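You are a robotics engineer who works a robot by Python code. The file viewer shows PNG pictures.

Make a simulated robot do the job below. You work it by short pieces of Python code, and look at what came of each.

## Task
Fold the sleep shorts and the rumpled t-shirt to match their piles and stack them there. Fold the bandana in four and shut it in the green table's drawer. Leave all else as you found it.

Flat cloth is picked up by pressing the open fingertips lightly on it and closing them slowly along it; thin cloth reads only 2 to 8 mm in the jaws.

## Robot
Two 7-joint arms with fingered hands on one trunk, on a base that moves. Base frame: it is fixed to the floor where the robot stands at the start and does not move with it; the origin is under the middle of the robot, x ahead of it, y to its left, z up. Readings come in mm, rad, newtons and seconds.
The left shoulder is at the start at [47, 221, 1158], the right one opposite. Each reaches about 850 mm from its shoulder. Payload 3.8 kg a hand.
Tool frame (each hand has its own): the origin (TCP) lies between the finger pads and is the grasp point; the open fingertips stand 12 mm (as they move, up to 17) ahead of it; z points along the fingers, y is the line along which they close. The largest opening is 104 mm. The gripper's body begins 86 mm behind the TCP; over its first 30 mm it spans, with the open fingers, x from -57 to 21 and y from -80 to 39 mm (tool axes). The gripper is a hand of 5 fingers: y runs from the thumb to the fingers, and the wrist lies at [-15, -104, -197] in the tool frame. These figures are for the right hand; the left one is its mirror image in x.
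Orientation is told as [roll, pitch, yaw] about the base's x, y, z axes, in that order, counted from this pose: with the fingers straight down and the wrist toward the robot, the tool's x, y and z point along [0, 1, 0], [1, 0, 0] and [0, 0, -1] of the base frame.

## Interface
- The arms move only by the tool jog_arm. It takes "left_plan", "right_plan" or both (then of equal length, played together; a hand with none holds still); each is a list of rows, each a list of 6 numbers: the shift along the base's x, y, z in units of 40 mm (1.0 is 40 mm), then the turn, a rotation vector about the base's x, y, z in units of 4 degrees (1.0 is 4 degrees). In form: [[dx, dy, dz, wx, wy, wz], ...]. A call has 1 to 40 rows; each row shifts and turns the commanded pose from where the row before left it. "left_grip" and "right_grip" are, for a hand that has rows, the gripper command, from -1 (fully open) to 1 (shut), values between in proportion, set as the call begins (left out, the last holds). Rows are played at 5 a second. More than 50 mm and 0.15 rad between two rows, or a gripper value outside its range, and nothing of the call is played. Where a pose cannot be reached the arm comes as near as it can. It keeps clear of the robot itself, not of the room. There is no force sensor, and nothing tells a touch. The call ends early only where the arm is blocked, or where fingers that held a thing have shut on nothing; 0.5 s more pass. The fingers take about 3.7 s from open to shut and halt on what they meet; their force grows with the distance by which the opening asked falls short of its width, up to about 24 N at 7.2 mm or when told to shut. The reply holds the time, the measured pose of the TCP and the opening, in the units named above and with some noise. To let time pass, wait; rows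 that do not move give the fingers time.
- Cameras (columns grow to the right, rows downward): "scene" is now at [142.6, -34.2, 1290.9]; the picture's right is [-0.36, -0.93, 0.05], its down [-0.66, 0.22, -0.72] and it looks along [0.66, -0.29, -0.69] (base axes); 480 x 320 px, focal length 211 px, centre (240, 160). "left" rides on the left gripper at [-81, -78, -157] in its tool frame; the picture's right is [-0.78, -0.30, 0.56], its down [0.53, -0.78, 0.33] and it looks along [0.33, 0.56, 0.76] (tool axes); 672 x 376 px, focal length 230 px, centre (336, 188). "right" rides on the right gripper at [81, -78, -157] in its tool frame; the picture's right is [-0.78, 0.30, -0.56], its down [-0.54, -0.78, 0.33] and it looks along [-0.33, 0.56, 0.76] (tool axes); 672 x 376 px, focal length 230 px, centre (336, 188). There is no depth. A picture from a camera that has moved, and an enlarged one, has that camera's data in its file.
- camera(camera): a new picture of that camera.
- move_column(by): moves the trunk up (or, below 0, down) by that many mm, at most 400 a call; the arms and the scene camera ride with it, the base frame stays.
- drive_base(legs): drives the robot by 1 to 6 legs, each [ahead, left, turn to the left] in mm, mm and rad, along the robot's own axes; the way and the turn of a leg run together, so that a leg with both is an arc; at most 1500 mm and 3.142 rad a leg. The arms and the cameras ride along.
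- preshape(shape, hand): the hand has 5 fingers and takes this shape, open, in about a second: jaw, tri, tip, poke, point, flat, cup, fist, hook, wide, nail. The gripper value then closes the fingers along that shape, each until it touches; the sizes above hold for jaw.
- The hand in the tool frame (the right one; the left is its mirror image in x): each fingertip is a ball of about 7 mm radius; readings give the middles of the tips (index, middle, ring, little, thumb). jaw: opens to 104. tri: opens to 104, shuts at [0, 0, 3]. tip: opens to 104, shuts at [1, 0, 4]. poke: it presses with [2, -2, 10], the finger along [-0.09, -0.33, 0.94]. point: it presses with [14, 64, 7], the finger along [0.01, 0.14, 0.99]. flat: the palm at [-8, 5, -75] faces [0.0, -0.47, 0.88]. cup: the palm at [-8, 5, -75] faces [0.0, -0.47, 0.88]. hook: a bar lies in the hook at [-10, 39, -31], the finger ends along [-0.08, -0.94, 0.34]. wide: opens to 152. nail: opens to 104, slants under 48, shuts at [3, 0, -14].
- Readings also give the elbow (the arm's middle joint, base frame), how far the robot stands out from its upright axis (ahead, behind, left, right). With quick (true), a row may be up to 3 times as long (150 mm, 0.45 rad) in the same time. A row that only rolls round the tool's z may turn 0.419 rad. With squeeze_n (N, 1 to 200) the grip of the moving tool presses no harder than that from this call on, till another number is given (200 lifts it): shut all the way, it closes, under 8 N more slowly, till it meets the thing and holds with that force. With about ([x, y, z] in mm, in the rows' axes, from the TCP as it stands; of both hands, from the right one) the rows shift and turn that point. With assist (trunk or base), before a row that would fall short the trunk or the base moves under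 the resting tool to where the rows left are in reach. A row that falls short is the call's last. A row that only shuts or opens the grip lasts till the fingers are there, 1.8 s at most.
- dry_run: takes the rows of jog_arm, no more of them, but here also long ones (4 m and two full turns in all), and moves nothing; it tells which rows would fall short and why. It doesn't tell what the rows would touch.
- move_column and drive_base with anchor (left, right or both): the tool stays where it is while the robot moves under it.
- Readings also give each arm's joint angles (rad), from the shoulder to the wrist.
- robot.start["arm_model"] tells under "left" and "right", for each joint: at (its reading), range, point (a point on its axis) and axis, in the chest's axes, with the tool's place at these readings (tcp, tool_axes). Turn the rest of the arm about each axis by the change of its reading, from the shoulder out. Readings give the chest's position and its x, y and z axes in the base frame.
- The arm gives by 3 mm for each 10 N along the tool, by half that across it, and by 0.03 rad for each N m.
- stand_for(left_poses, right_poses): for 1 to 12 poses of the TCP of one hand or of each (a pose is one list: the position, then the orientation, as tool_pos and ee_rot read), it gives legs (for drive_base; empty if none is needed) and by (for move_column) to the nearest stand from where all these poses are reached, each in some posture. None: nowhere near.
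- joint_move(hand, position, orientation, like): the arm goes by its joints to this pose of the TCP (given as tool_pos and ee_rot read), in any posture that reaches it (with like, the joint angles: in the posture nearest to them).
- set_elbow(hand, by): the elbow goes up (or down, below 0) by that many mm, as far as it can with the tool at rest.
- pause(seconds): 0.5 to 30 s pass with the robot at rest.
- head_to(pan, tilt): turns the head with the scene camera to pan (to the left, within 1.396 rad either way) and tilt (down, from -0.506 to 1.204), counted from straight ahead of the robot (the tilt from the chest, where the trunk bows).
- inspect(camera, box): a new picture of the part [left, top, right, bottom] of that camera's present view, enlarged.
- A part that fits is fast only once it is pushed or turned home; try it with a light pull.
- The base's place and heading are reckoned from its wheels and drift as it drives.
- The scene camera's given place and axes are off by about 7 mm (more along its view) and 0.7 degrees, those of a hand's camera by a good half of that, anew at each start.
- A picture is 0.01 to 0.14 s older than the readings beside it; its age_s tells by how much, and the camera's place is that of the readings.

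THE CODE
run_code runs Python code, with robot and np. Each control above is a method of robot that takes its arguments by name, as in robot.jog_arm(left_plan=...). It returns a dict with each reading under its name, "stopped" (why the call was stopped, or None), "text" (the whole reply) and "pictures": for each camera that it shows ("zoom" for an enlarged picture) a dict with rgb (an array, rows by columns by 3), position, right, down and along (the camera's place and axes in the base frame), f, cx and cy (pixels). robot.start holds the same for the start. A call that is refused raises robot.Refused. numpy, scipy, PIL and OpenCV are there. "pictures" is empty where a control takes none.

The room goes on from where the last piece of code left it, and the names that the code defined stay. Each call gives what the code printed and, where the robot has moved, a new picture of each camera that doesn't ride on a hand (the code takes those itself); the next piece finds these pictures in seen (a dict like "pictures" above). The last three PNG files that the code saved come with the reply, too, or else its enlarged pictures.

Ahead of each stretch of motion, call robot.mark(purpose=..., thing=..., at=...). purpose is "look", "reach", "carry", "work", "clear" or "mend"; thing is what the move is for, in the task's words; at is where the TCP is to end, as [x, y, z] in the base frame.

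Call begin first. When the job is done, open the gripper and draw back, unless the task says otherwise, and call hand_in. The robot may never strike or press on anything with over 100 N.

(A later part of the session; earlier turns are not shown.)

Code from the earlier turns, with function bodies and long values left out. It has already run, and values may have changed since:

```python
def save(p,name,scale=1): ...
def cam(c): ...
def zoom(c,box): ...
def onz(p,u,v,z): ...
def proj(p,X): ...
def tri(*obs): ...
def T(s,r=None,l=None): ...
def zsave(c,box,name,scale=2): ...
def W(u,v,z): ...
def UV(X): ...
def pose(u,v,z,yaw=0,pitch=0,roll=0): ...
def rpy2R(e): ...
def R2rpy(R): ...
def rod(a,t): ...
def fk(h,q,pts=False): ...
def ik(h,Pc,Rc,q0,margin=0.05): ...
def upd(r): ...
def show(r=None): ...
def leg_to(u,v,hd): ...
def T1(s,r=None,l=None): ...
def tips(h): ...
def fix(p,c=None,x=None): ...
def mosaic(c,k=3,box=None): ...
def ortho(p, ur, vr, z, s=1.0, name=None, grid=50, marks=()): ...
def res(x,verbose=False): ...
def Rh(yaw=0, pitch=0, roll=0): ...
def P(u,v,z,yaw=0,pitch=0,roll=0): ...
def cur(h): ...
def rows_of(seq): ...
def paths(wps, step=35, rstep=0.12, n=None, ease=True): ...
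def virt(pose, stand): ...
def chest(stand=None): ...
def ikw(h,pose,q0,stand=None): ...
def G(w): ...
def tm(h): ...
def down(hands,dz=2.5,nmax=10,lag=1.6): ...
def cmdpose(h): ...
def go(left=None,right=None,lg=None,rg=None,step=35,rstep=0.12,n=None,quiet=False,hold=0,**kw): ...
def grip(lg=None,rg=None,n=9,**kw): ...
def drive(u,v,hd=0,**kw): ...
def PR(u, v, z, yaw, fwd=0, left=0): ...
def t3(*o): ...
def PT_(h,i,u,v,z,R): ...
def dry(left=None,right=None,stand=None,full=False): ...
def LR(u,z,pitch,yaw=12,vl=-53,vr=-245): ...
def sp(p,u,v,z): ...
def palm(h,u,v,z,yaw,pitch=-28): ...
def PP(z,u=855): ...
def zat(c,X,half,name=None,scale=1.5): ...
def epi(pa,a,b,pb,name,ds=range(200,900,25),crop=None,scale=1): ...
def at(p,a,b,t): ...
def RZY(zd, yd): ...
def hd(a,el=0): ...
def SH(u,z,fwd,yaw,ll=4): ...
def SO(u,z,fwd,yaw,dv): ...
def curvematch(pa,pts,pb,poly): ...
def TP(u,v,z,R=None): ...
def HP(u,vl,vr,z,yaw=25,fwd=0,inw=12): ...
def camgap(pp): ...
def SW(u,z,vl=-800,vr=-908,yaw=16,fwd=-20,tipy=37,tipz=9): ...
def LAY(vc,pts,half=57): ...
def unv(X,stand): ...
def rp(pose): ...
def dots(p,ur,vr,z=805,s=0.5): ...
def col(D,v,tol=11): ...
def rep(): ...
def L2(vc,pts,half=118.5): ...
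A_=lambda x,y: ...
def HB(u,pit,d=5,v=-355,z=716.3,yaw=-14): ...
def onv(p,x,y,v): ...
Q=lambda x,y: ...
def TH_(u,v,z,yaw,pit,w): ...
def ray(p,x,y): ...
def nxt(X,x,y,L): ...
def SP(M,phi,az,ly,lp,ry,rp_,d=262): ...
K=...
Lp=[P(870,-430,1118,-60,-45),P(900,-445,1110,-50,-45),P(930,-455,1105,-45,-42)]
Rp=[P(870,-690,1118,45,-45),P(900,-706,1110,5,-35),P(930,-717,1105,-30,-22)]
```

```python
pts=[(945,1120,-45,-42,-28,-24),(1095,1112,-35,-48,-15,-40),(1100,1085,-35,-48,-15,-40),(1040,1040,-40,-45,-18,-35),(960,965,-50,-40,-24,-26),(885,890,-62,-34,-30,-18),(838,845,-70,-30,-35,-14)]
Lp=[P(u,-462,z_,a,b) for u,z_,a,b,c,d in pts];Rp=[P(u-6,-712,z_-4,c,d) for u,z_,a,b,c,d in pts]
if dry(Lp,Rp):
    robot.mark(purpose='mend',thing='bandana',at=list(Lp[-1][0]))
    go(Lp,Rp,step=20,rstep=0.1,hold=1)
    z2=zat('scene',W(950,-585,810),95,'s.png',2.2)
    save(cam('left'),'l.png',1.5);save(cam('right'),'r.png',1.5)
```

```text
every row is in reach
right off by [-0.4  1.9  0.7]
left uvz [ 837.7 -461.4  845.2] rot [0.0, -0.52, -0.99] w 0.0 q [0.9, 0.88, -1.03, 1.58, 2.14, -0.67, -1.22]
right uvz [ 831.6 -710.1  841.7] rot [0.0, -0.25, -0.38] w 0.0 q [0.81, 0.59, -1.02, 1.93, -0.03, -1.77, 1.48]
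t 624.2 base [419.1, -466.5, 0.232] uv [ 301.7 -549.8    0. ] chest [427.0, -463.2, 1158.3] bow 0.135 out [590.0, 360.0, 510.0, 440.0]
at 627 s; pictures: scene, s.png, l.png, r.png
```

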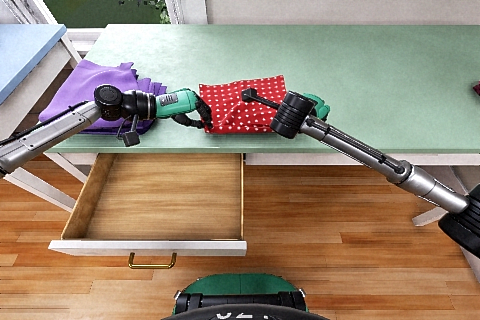

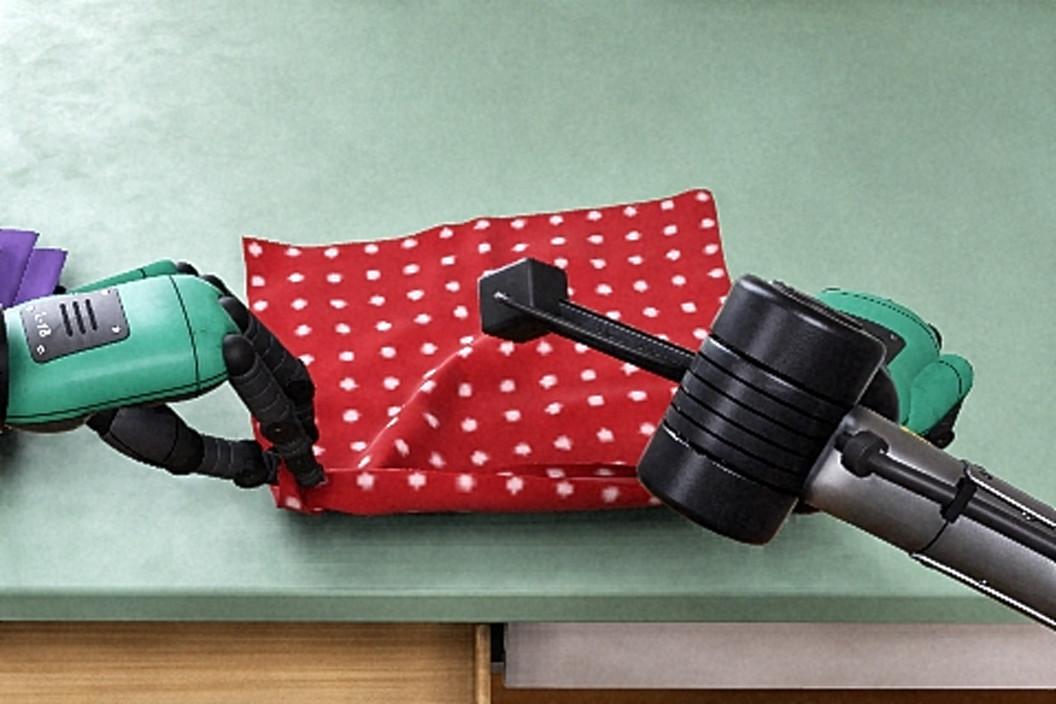

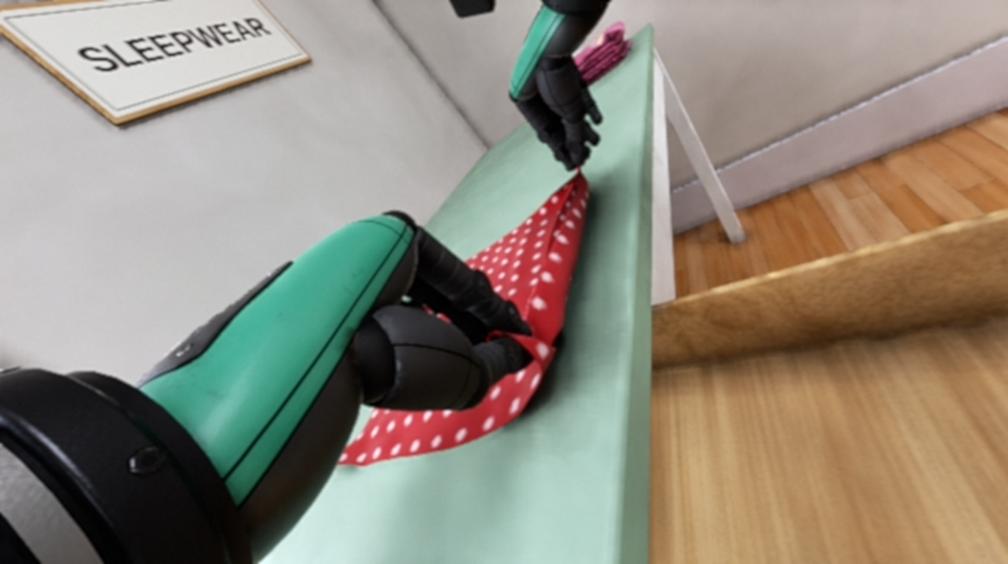

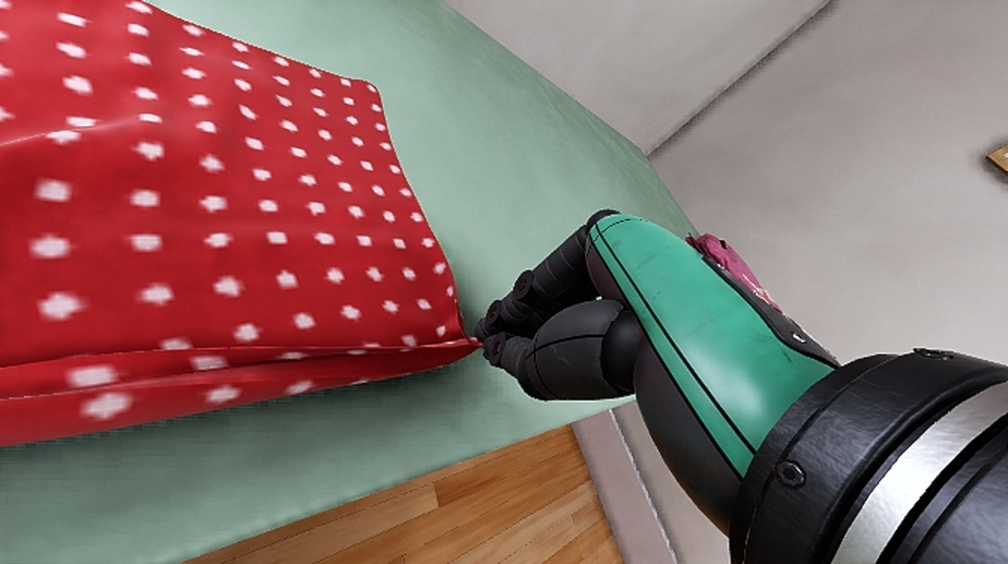

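```python
import inspect as _i
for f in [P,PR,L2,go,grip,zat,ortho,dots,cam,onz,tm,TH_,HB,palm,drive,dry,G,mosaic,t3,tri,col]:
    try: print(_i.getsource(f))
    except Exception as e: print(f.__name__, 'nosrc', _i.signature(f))
show() if False else None
p=cam('scene')
print(type(p), p.keys())
```

```text
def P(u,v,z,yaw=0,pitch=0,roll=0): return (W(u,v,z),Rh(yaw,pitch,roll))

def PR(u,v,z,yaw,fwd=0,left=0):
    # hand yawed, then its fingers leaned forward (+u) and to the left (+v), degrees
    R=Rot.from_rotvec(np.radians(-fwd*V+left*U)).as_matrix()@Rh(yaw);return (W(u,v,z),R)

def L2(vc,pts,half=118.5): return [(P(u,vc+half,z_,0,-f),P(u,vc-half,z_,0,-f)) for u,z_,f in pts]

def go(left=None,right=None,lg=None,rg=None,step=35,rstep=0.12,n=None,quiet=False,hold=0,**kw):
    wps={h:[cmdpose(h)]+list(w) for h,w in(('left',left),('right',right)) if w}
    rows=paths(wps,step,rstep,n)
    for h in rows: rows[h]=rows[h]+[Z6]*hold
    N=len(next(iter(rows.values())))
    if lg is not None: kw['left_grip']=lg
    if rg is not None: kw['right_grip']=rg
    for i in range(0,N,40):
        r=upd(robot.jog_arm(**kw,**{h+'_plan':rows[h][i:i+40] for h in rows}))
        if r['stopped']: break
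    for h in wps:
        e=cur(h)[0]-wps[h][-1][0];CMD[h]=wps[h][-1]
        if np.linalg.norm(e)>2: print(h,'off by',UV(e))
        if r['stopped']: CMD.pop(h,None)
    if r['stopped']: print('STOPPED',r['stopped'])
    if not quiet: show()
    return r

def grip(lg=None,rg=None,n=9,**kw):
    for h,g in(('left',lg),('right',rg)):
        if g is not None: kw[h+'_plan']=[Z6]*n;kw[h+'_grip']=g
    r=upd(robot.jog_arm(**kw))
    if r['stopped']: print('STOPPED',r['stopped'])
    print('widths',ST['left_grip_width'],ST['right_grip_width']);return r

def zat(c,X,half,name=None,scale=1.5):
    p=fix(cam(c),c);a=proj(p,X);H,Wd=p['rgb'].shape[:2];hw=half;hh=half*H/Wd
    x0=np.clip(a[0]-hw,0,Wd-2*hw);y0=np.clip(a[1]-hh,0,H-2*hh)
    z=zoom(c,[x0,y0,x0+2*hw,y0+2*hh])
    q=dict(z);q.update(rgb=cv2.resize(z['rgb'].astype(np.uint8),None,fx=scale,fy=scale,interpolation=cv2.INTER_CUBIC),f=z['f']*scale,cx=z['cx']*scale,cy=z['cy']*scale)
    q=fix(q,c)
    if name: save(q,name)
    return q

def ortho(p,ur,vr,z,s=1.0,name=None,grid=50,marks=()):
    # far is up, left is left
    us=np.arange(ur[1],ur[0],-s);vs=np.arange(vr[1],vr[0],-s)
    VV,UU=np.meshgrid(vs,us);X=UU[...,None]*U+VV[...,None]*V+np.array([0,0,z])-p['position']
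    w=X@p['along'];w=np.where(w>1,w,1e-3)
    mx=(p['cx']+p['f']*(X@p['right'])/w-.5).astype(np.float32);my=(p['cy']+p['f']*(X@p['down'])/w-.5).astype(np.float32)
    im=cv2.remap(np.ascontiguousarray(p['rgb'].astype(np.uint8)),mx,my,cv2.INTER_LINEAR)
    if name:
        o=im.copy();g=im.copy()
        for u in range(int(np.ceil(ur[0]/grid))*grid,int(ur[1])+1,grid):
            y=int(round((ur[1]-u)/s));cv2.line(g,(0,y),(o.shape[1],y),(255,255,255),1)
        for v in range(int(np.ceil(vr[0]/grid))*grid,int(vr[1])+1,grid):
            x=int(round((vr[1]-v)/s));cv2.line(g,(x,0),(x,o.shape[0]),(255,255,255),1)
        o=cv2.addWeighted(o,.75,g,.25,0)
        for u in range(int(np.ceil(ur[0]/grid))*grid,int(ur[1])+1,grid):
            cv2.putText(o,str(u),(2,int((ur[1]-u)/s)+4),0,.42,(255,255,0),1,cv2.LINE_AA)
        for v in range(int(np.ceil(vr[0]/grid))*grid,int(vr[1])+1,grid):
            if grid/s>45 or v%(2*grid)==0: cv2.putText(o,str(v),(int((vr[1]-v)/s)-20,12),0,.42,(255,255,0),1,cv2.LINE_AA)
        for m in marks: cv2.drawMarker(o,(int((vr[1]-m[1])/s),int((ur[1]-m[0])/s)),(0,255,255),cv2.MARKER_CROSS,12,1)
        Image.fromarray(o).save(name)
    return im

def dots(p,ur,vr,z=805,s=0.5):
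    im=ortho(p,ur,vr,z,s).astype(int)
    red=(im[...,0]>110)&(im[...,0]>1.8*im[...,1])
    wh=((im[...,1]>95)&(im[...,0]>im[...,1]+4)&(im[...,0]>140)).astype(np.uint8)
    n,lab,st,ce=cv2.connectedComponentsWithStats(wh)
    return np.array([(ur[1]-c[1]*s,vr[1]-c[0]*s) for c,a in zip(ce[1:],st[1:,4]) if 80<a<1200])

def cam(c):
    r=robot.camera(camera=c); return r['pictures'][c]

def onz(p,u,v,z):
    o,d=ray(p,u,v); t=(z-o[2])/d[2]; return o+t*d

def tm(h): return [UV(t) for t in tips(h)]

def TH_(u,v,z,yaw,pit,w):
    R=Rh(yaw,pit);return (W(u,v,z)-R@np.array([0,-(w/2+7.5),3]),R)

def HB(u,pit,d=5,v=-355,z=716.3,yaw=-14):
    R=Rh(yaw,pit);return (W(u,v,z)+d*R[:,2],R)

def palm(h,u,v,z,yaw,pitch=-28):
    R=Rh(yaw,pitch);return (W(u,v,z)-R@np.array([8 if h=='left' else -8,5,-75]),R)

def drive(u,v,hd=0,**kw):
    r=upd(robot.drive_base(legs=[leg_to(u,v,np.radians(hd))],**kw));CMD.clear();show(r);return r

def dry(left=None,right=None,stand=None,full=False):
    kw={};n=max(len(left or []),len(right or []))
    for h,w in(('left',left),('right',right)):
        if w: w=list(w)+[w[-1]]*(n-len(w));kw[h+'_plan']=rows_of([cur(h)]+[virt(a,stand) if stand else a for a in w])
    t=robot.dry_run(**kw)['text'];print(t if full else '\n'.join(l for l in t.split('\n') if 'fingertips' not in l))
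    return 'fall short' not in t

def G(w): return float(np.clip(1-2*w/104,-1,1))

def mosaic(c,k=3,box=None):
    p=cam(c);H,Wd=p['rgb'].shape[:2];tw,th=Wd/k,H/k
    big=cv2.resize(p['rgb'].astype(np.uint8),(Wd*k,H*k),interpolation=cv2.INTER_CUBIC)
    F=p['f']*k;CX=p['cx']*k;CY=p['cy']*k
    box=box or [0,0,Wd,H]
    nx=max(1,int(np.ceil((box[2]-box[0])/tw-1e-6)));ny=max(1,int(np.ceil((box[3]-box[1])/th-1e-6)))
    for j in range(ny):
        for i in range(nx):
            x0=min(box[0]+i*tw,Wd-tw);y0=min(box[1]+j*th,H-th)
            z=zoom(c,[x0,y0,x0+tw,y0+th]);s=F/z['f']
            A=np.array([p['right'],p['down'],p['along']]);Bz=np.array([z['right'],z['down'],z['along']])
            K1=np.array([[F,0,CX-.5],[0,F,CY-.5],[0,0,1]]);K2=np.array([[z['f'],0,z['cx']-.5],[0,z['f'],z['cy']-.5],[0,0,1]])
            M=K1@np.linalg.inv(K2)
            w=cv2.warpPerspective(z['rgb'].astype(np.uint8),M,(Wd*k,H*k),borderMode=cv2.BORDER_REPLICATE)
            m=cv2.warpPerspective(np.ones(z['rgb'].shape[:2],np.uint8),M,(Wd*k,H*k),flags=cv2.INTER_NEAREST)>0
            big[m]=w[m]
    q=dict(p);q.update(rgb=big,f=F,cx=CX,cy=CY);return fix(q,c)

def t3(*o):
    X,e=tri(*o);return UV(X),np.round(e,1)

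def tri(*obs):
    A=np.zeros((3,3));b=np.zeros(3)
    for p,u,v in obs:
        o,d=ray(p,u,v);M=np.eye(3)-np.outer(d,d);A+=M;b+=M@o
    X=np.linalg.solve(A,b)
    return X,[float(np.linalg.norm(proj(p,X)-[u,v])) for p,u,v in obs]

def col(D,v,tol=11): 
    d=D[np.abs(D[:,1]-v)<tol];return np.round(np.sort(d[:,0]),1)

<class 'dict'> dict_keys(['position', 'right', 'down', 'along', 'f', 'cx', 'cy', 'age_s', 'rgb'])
at 631 s; pictures: none, as the robot has not moved
```

```python
show()
m=mosaic('scene',4,[120,60,400,300])
ortho(m,(740,1180),(-820,-380),805,0.5,'o.png')
a=zat('left',W(835,-470,815),140,'l.png');b=zat('right',W(835,-710,815),140,'r.png')
print(tm('left'),tm('right'))
```

```text
left uvz [ 837.7 -461.4  845.2] rot [0.0, -0.52, -0.99] w 0.0 q [0.9, 0.88, -1.03, 1.58, 2.14, -0.67, -1.22]
right uvz [ 831.6 -710.1  841.7] rot [0.0, -0.25, -0.38] w 0.0 q [0.81, 0.59, -1.02, 1.93, -0.03, -1.77, 1.48]
t 624.2 base [419.1, -466.5, 0.232] uv [ 301.7 -549.8    0. ] chest [427.0, -463.2, 1158.3] bow 0.135 out [590.0, 360.0, 510.0, 440.0]
[array([ 834. , -471.3,  844. ]), array([ 848.8, -461.7,  842.4]), array([ 863.3, -452.4,  844.5]), array([ 876.2, -442.7,  856.7]), array([ 835.1, -461.6,  842.8])] [array([ 841.1, -708.4,  838.8]), array([ 826.4, -721. ,  837.9]), array([ 814.7, -733.3,  841.8]), array([ 805.7, -744.6,  852.7]), array([ 831.8, -710. ,  839.2])]
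at 643 s; pictures: o.png, l.png, r.png
```

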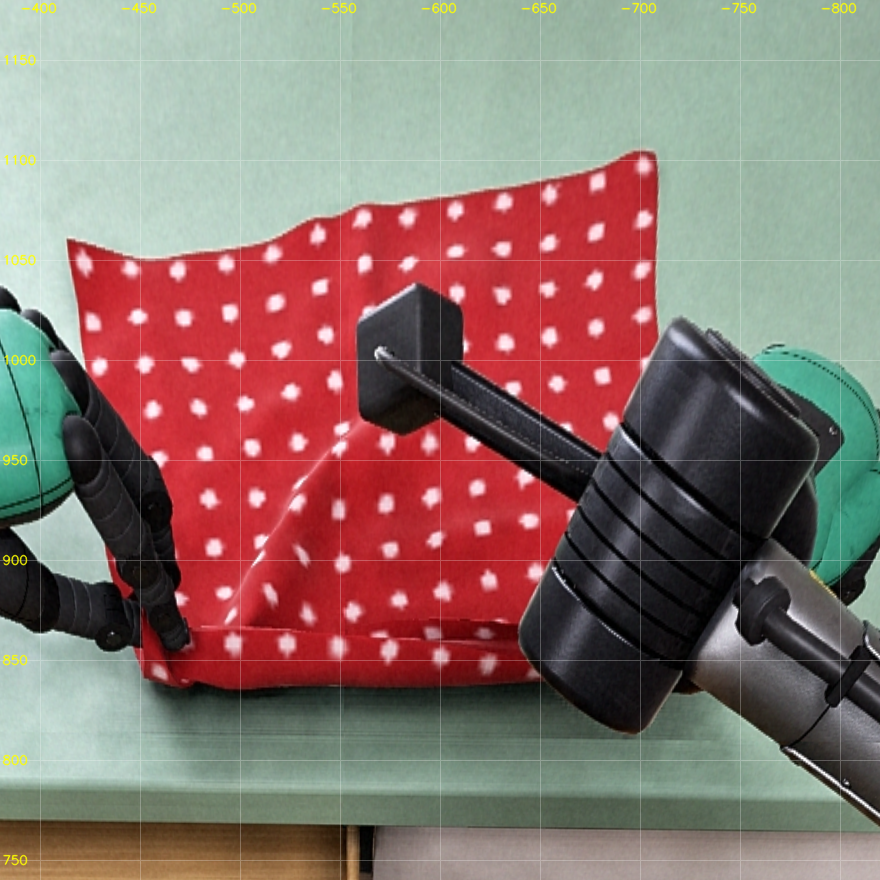

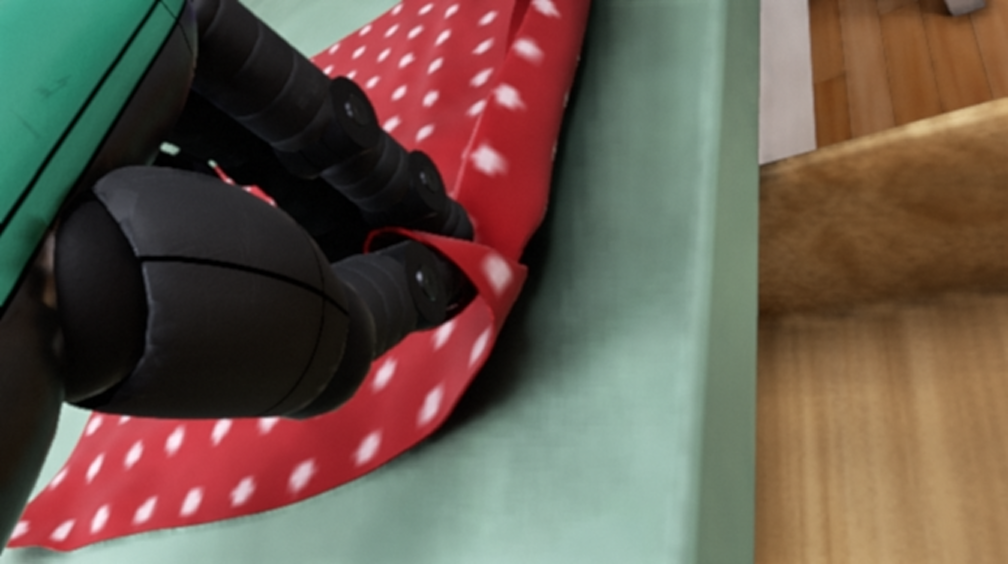

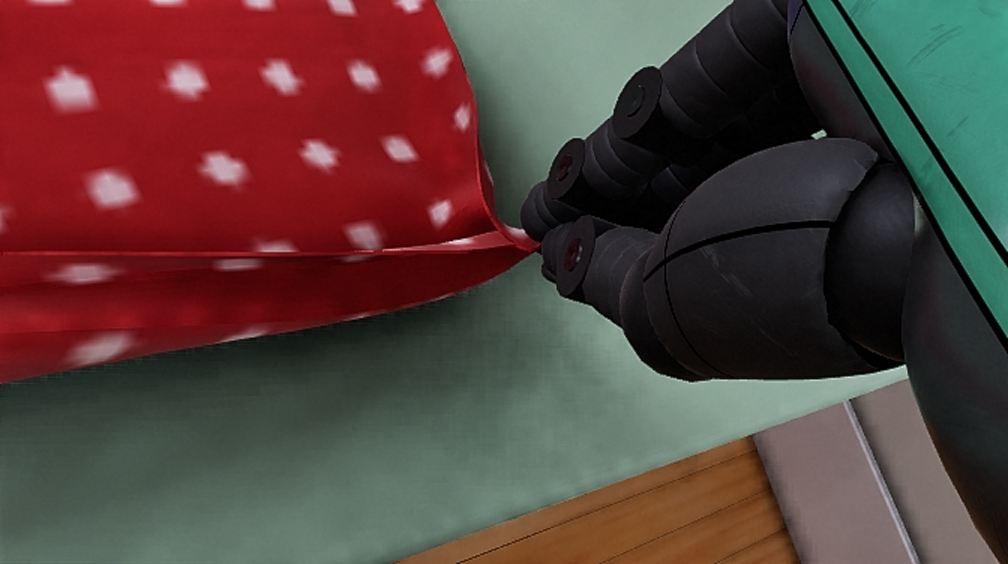

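```python
robot.mark(purpose='mend',thing='bandana',at=list(W(800,-440,835)))
go(left=[P(832,-460,836,-70,-28)],right=[P(826,-714,828,-35,-14)],n=3,quiet=True)
go(left=[TH_(824,-446,826,-70,-24,26)],lg=G(26),n=5,quiet=True)
a=zat('left',W(825,-470,815),160,'l0.png')
go(left=[TH_(800,-432,822,-66,-22,26),TH_(786,-420,828,-62,-22,26)],step=12)
a=zat('left',W(825,-480,815),200,'l.png')
m=mosaic('scene',4,[120,60,400,300])
ortho(m,(740,1180),(-820,-380),805,0.5,'o.png')
```

```text
right off by [-0.8  2.1  0.2]
left uvz [ 794.4 -435.4  839.1] rot [0.0, -0.38, -0.86] w 27.1 q [0.98, 1.1, -1.22, 1.87, 1.86, -0.47, -0.8]
right uvz [ 825.5 -712.8  828.7] rot [0.0, -0.25, -0.38] w 0.0 q [0.78, 0.6, -1.03, 1.94, -0.04, -1.76, 1.5]
t 648.7 base [419.1, -466.5, 0.232] uv [ 301.7 -549.8    0. ] chest [427.1, -463.1, 1158.0] bow 0.135 out [550.0, 360.0, 540.0, 440.0]
at 649 s; pictures: scene, l0.png, l.png, o.png
```

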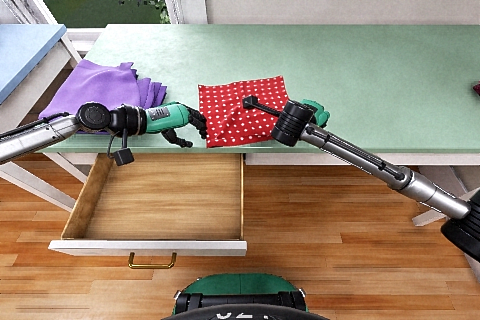

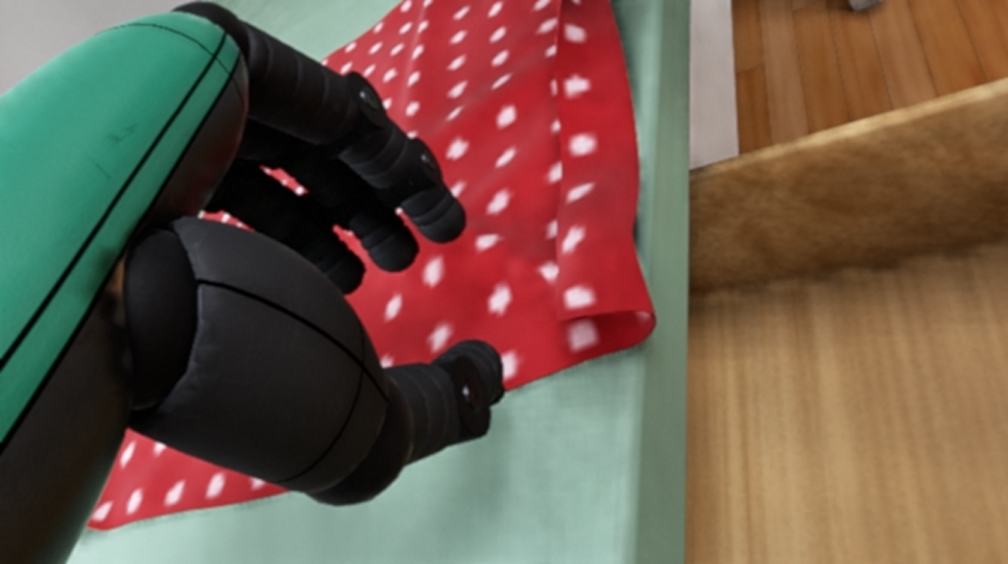

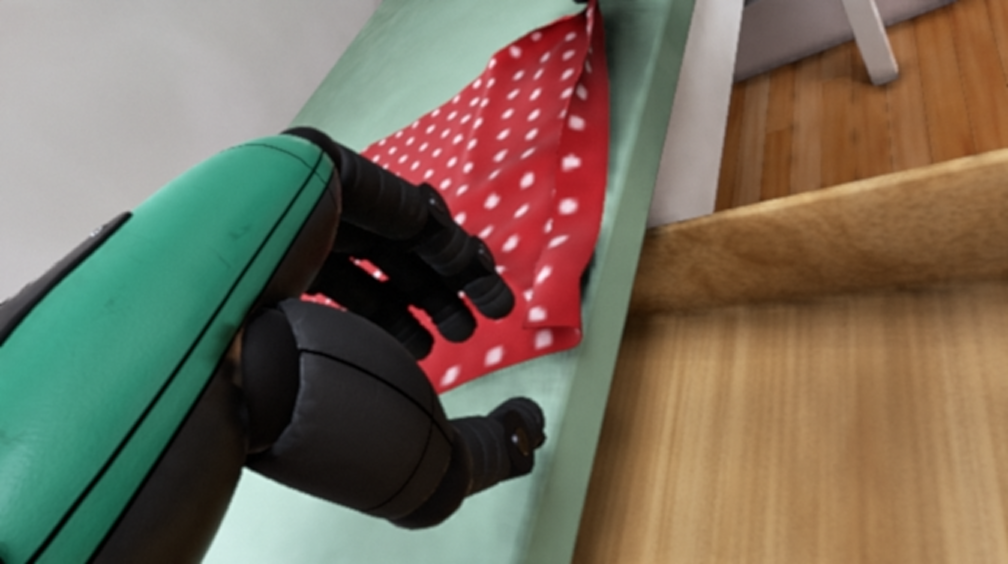

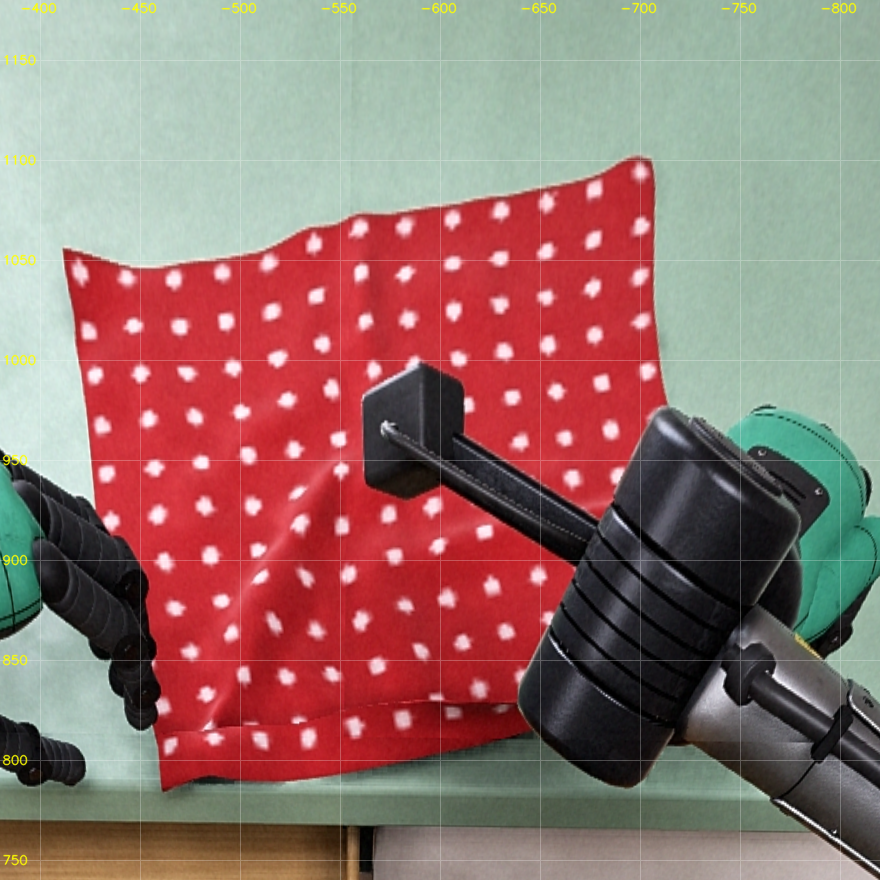

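```python
b=zat('right',W(835,-690,815),110,'r.png')
a=zat('left',W(825,-690,815),45,'l.png')
r=mosaic('right',2)
ortho(r,(740,1180),(-820,-380),805,0.5,'o.png')
```

```text
at 649 s; pictures: r.png, l.png, o.png
```

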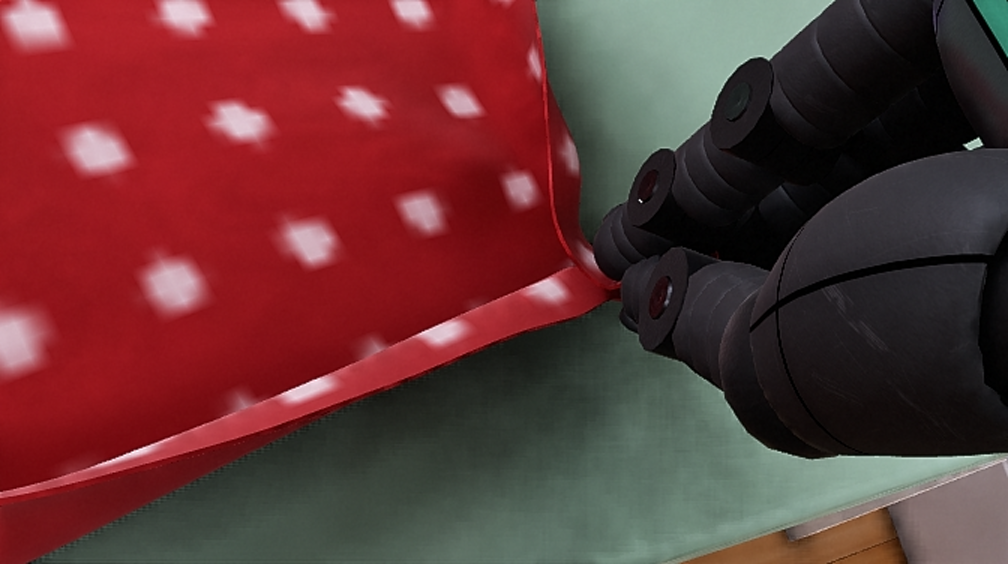

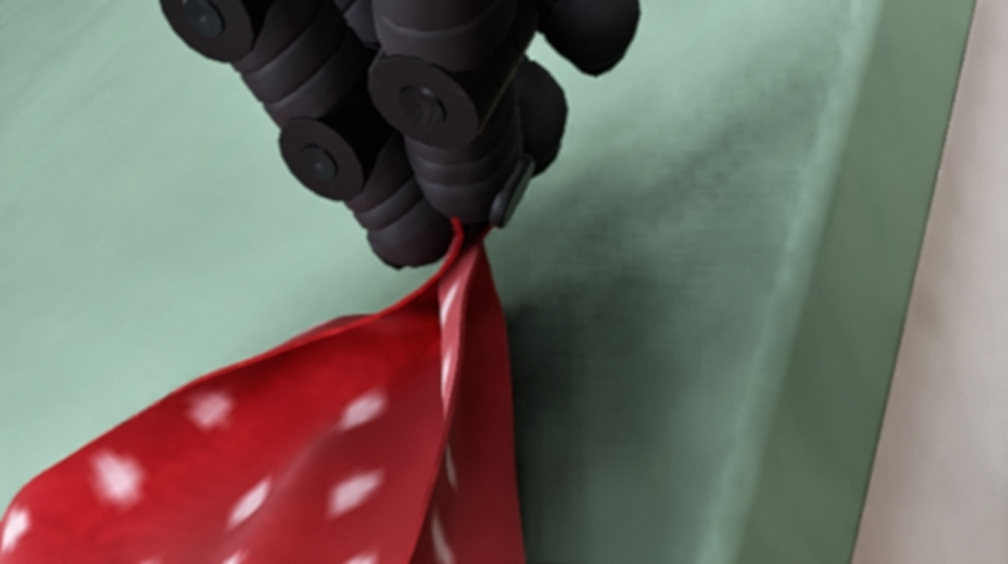

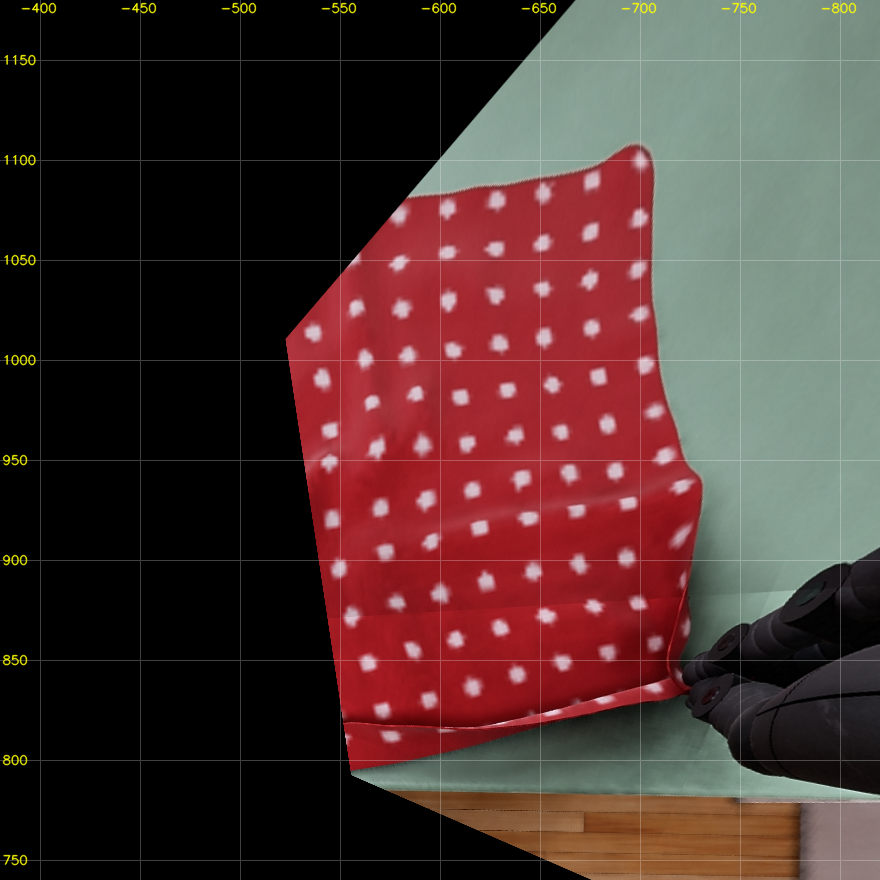

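```python
robot.mark(purpose='mend',thing='bandana',at=list(W(804,-742,822)))
go(right=[P(804,-742,822,-35,-14)],step=8,quiet=True)
b=zat('right',W(815,-720,815),160,'r0.png')
robot.mark(purpose='clear',thing='bandana',at=list(W(800,-775,860)))
go(right=[P(800,-750,825,-35,-14)],rg=G(24),n=4,quiet=True)
go(right=[P(794,-772,834,-33,-13),P(815,-775,875,-22,-8)],step=18)
r=mosaic('right',2)
ortho(r,(740,1180),(-820,-380),805,0.5,'o1.png')
m=mosaic('scene',4,[120,60,400,300])
ortho(m,(740,1180),(-820,-380),805,0.5,'o.png')
```

```text
left uvz [ 794.5 -435.6  838.9] rot [0.0, -0.38, -0.86] w 27.1 q [0.98, 1.09, -1.22, 1.86, 1.86, -0.47, -0.81]
right uvz [ 814.2 -774.2  875.8] rot [0.0, -0.14, -0.15] w 24.4 q [0.76, 0.93, -0.83, 2.13, 0.33, -1.54, 1.28]
t 654.0 base [419.1, -466.4, 0.232] uv [ 301.7 -549.7    0. ] chest [426.7, -463.5, 1159.1] bow 0.134 out [560.0, 360.0, 540.0, 520.0]
at 654 s; pictures: scene, r0.png, o1.png, o.png
```

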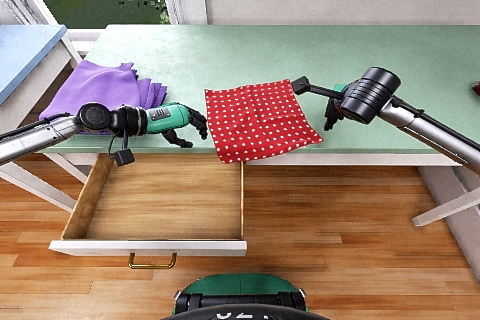

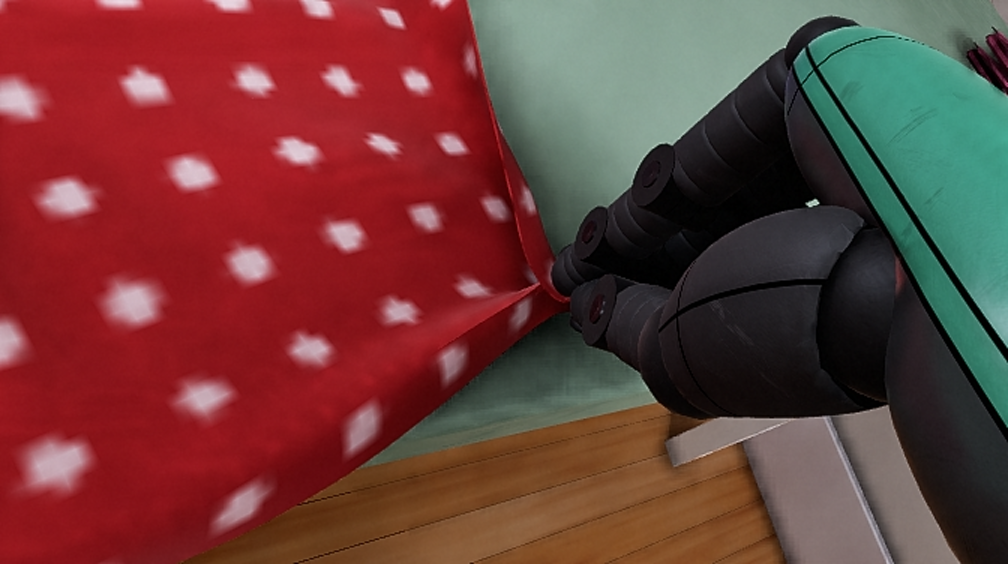

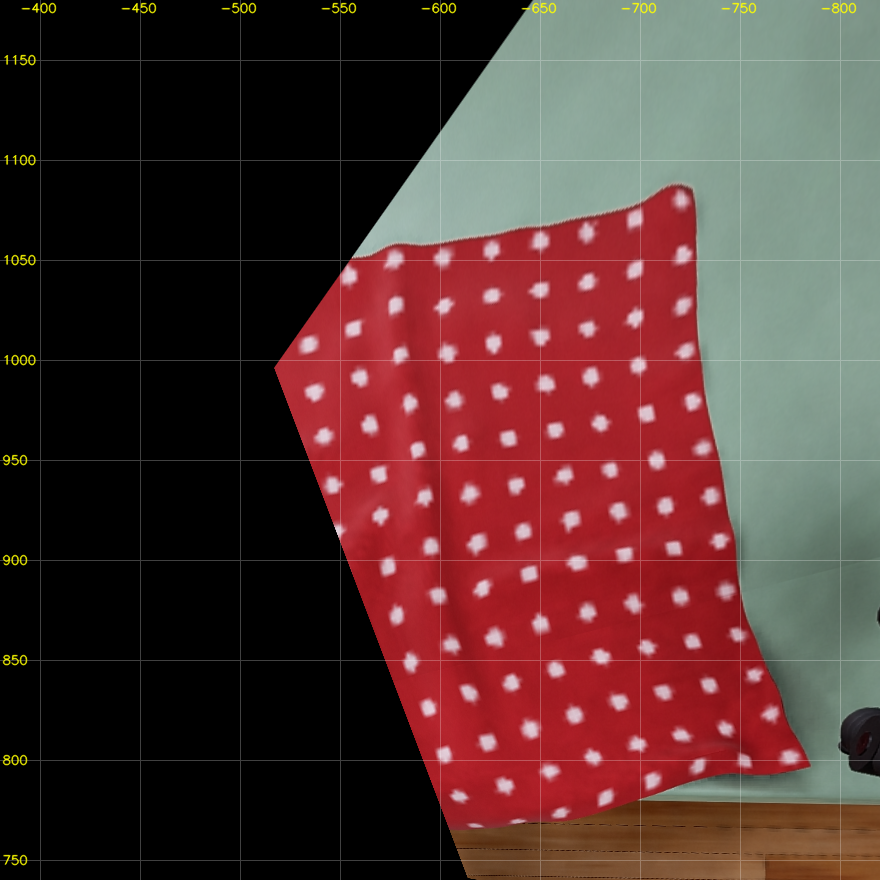

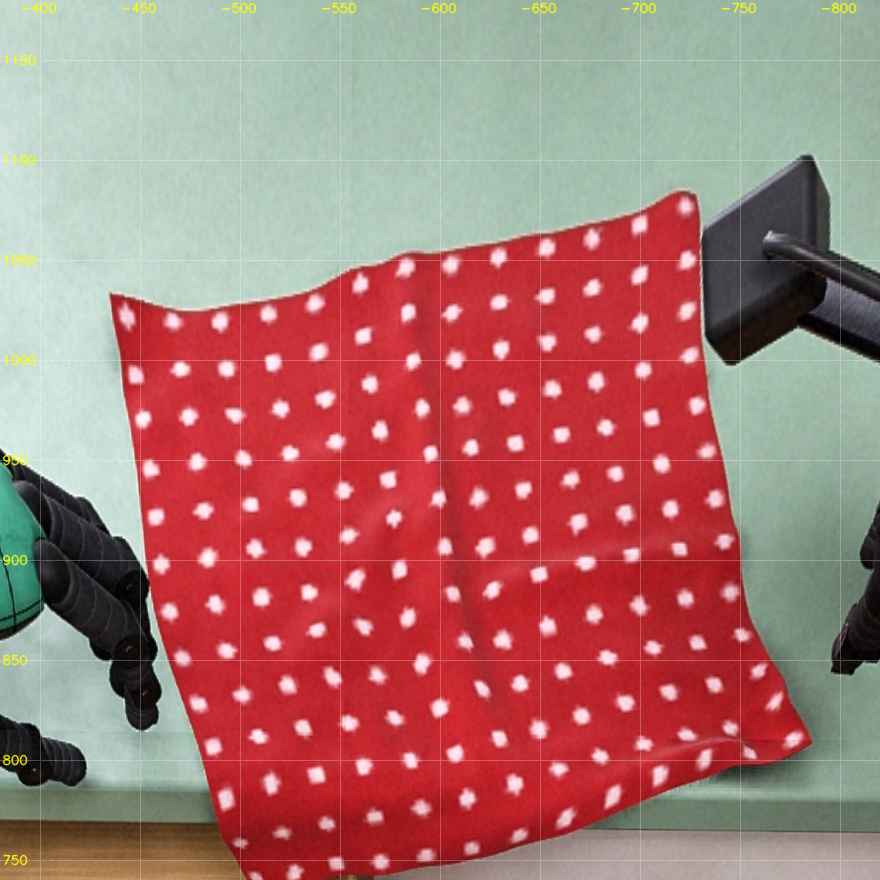

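```python
D=dots(m,(800,1100),(-800,-420))
for t in[(878,-488),(926,-715),(902,-484),(855,-493),(948,-711),(905,-720)]:
    print(t,np.round(D[np.argmin(np.linalg.norm(D-t,axis=1))],1))
Lw=[P(825,-450,870,-35,-12),P(874,-486,850,10,0.2)];Rw=[P(870,-745,880,-5,-4),P(924,-716,850,10,0.2)]
dry(left=Lw+[P(878,-488,813,10,.2)],right=Rw+[P(926,-715,812,10,.2)])
```

```text
(878, -488) [ 877.9 -487.6]
(926, -715) [ 925.7 -715. ]
(902, -484) [ 901.4 -483.8]
(855, -493) [ 854.8 -493. ]
(948, -711) [ 948.2 -710.7]
(905, -720) [ 905.7 -719.5]
every row is in reach
at 654 s; pictures: scene
```

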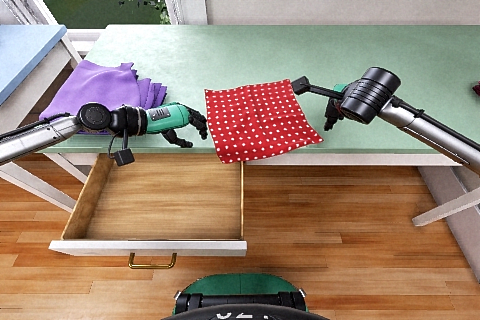

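```python
robot.mark(purpose='reach',thing='bandana',at=list(W(877,-485,814)))
Lw=[P(825,-450,866,-35,-12),P(876,-484,842,11,0.2)];Rw=[P(870,-750,872,-4,-4),P(926,-718,842,11,0.2)]
print(camgap((Lw[-1],Rw[-1])))
go(left=Lw,right=Rw,lg=G(60),rg=G(60),step=25,rstep=0.13)
a=mosaic('left',2);b=mosaic('right',2)
ortho(a,(780,1040),(-640,-420),805,0.4,'l.png',marks=[t for t in tm('left')]);ortho(b,(800,1060),(-800,-580),805,0.4,'r.png',marks=[t for t in tm('right')])
Da=dots(a,(800,1040),(-640,-420));Db=dots(b,(800,1100),(-800,-580))
for t in[(878,-488),(881,-511),(902,-484),(855,-493)]: print(t,np.round(Da[np.argmin(np.linalg.norm(Da-t,axis=1))],1))
for t in[(926,-715),(923,-693),(948,-711),(905,-720)]: print(t,np.round(Db[np.argmin(np.linalg.norm(Db-t,axis=1))],1))
print(tm('left'),tm('right'))
```

```text
77
left uvz [ 876.1 -483.3  841.7] rot [0.0, 0.0, 0.42] w 58.9 q [1.18, 0.48, -1.25, 1.64, 0.5, -1.45, 1.26]
right uvz [ 925.6 -717.4  842.7] rot [0.0, 0.0, 0.42] w 59.6 q [1.01, 0.66, -0.91, 1.52, 0.73, -1.13, 0.51]
t 656.9 base [419.1, -466.5, 0.232] uv [ 301.7 -549.8    0. ] chest [426.7, -463.5, 1159.4] bow 0.134 out [700.0, 360.0, 400.0, 460.0]
(878, -488) [ 876.3 -488.1]
(881, -511) [ 879.6 -511.2]
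(902, -484) [ 899.6 -484.3]
(855, -493) [ 853.  -493.9]
(926, -715) [ 925.2 -712.9]
(923, -693) [ 922.  -689.5]
(948, -711) [ 948.3 -708.6]
(905, -720) [ 902.9 -717.2]
[array([ 913.4, -481.9,  838. ]), array([ 910.5, -465.5,  837.5]), array([ 907.1, -448.3,  840.4]), array([ 907.5, -433.8,  854. ]), array([ 838.6, -490. ,  839.5])] [array([ 960.2, -705.1,  838.8]), array([ 963.9, -721.4,  838.6]), array([ 967.3, -736.3,  842.3]), array([ 972.9, -751.7,  854.9]), array([ 888.1, -724.6,  839.7])]
at 657 s; pictures: scene, l.png, r.png
```

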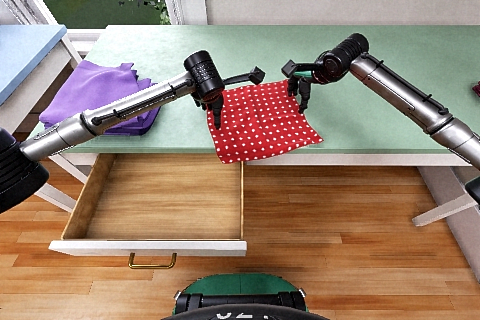

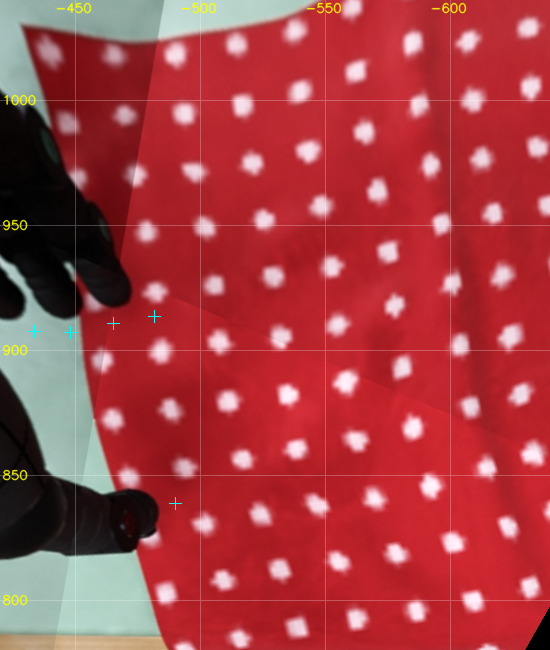

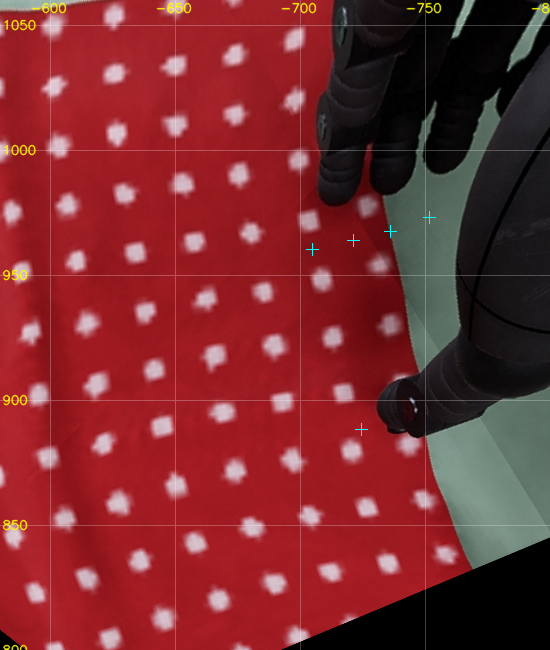

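```python
go(left=[P(876,-487,820,11,0.2)],right=[P(925.5,-716,819,11,0.2)],n=2,quiet=True)
go(left=[P(876,-487,813.3,11,0.2)],right=[P(925.5,-716,811.5,11,0.2)],n=2)
print(tm('left'),tm('right'))
robot.mark(purpose='work',thing='bandana',at=list(W(876,-487,814)))
grip(G(30),G(30),n=8,squeeze_n=7)
show();print(tm('left'),tm('right'))
a=zat('left',W(876,-487,815),150,'l.png');b=zat('right',W(925,-716,815),150,'r.png')
m=mosaic('scene',4,[120,60,400,300])
ortho(m,(740,1180),(-820,-380),805,0.5,'o.png')
```

```text
left off by [0.3 0.1 2.4]
right off by [-0.3  1.1  2.7]
left uvz [ 876.3 -486.9  815.7] rot [0.0, -0.0, 0.42] w 59.1 q [1.14, 0.47, -1.27, 1.6, 0.46, -1.4, 1.28]
right uvz [ 925.2 -714.9  814.2] rot [0.0, -0.01, 0.42] w 59.3 q [0.97, 0.64, -0.93, 1.49, 0.69, -1.07, 0.51]
t 658.5 base [419.1, -466.5, 0.232] uv [ 301.7 -549.8    0. ] chest [425.6, -463.4, 1159.4] bow 0.133 out [700.0, 360.0, 400.0, 460.0]
[array([ 913.6, -485.6,  812.1]), array([ 910.7, -469.1,  811.7]), array([ 907.3, -452. ,  814.6]), array([ 907.6, -437.5,  828.1]), array([ 838.8, -493.6,  813.4])] [array([ 959.8, -702.6,  810.6]), array([ 963.4, -718.9,  810.4]), array([ 966.9, -733.8,  814.1]), array([ 972.4, -749.3,  826.7]), array([ 887.7, -722.1,  810.9])]
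widths 29.2 19.8
left uvz [ 876.3 -487.   816. ] rot [0.0, -0.0, 0.42] w 29.2 q [1.14, 0.47, -1.27, 1.6, 0.46, -1.4, 1.28]
right uvz [ 925.1 -714.6  814.5] rot [0.0, -0.0, 0.42] w 19.8 q [0.97, 0.64, -0.93, 1.48, 0.69, -1.07, 0.51]
t 661.8 base [419.1, -466.4, 0.232] uv [ 301.7 -549.7    0. ] chest [425.6, -463.3, 1159.3] bow 0.133 out [680.0, 360.0, 400.0, 460.0]
[array([ 897.3, -489.4,  812.8]), array([ 895.8, -471.8,  811.8]), array([ 892.9, -454.6,  815.7]), array([ 891.9, -441.3,  828.6]), array([ 854.3, -491.3,  812.8])] [array([ 939.7, -706.7,  811.1]), array([ 943. , -722.2,  809.7]), array([ 940.5, -739. ,  814.8]), array([ 946.1, -753.1,  827.1]), array([ 908. , -717.4,  811.4])]
at 662 s; pictures: scene, l.png, r.png, o.png
```

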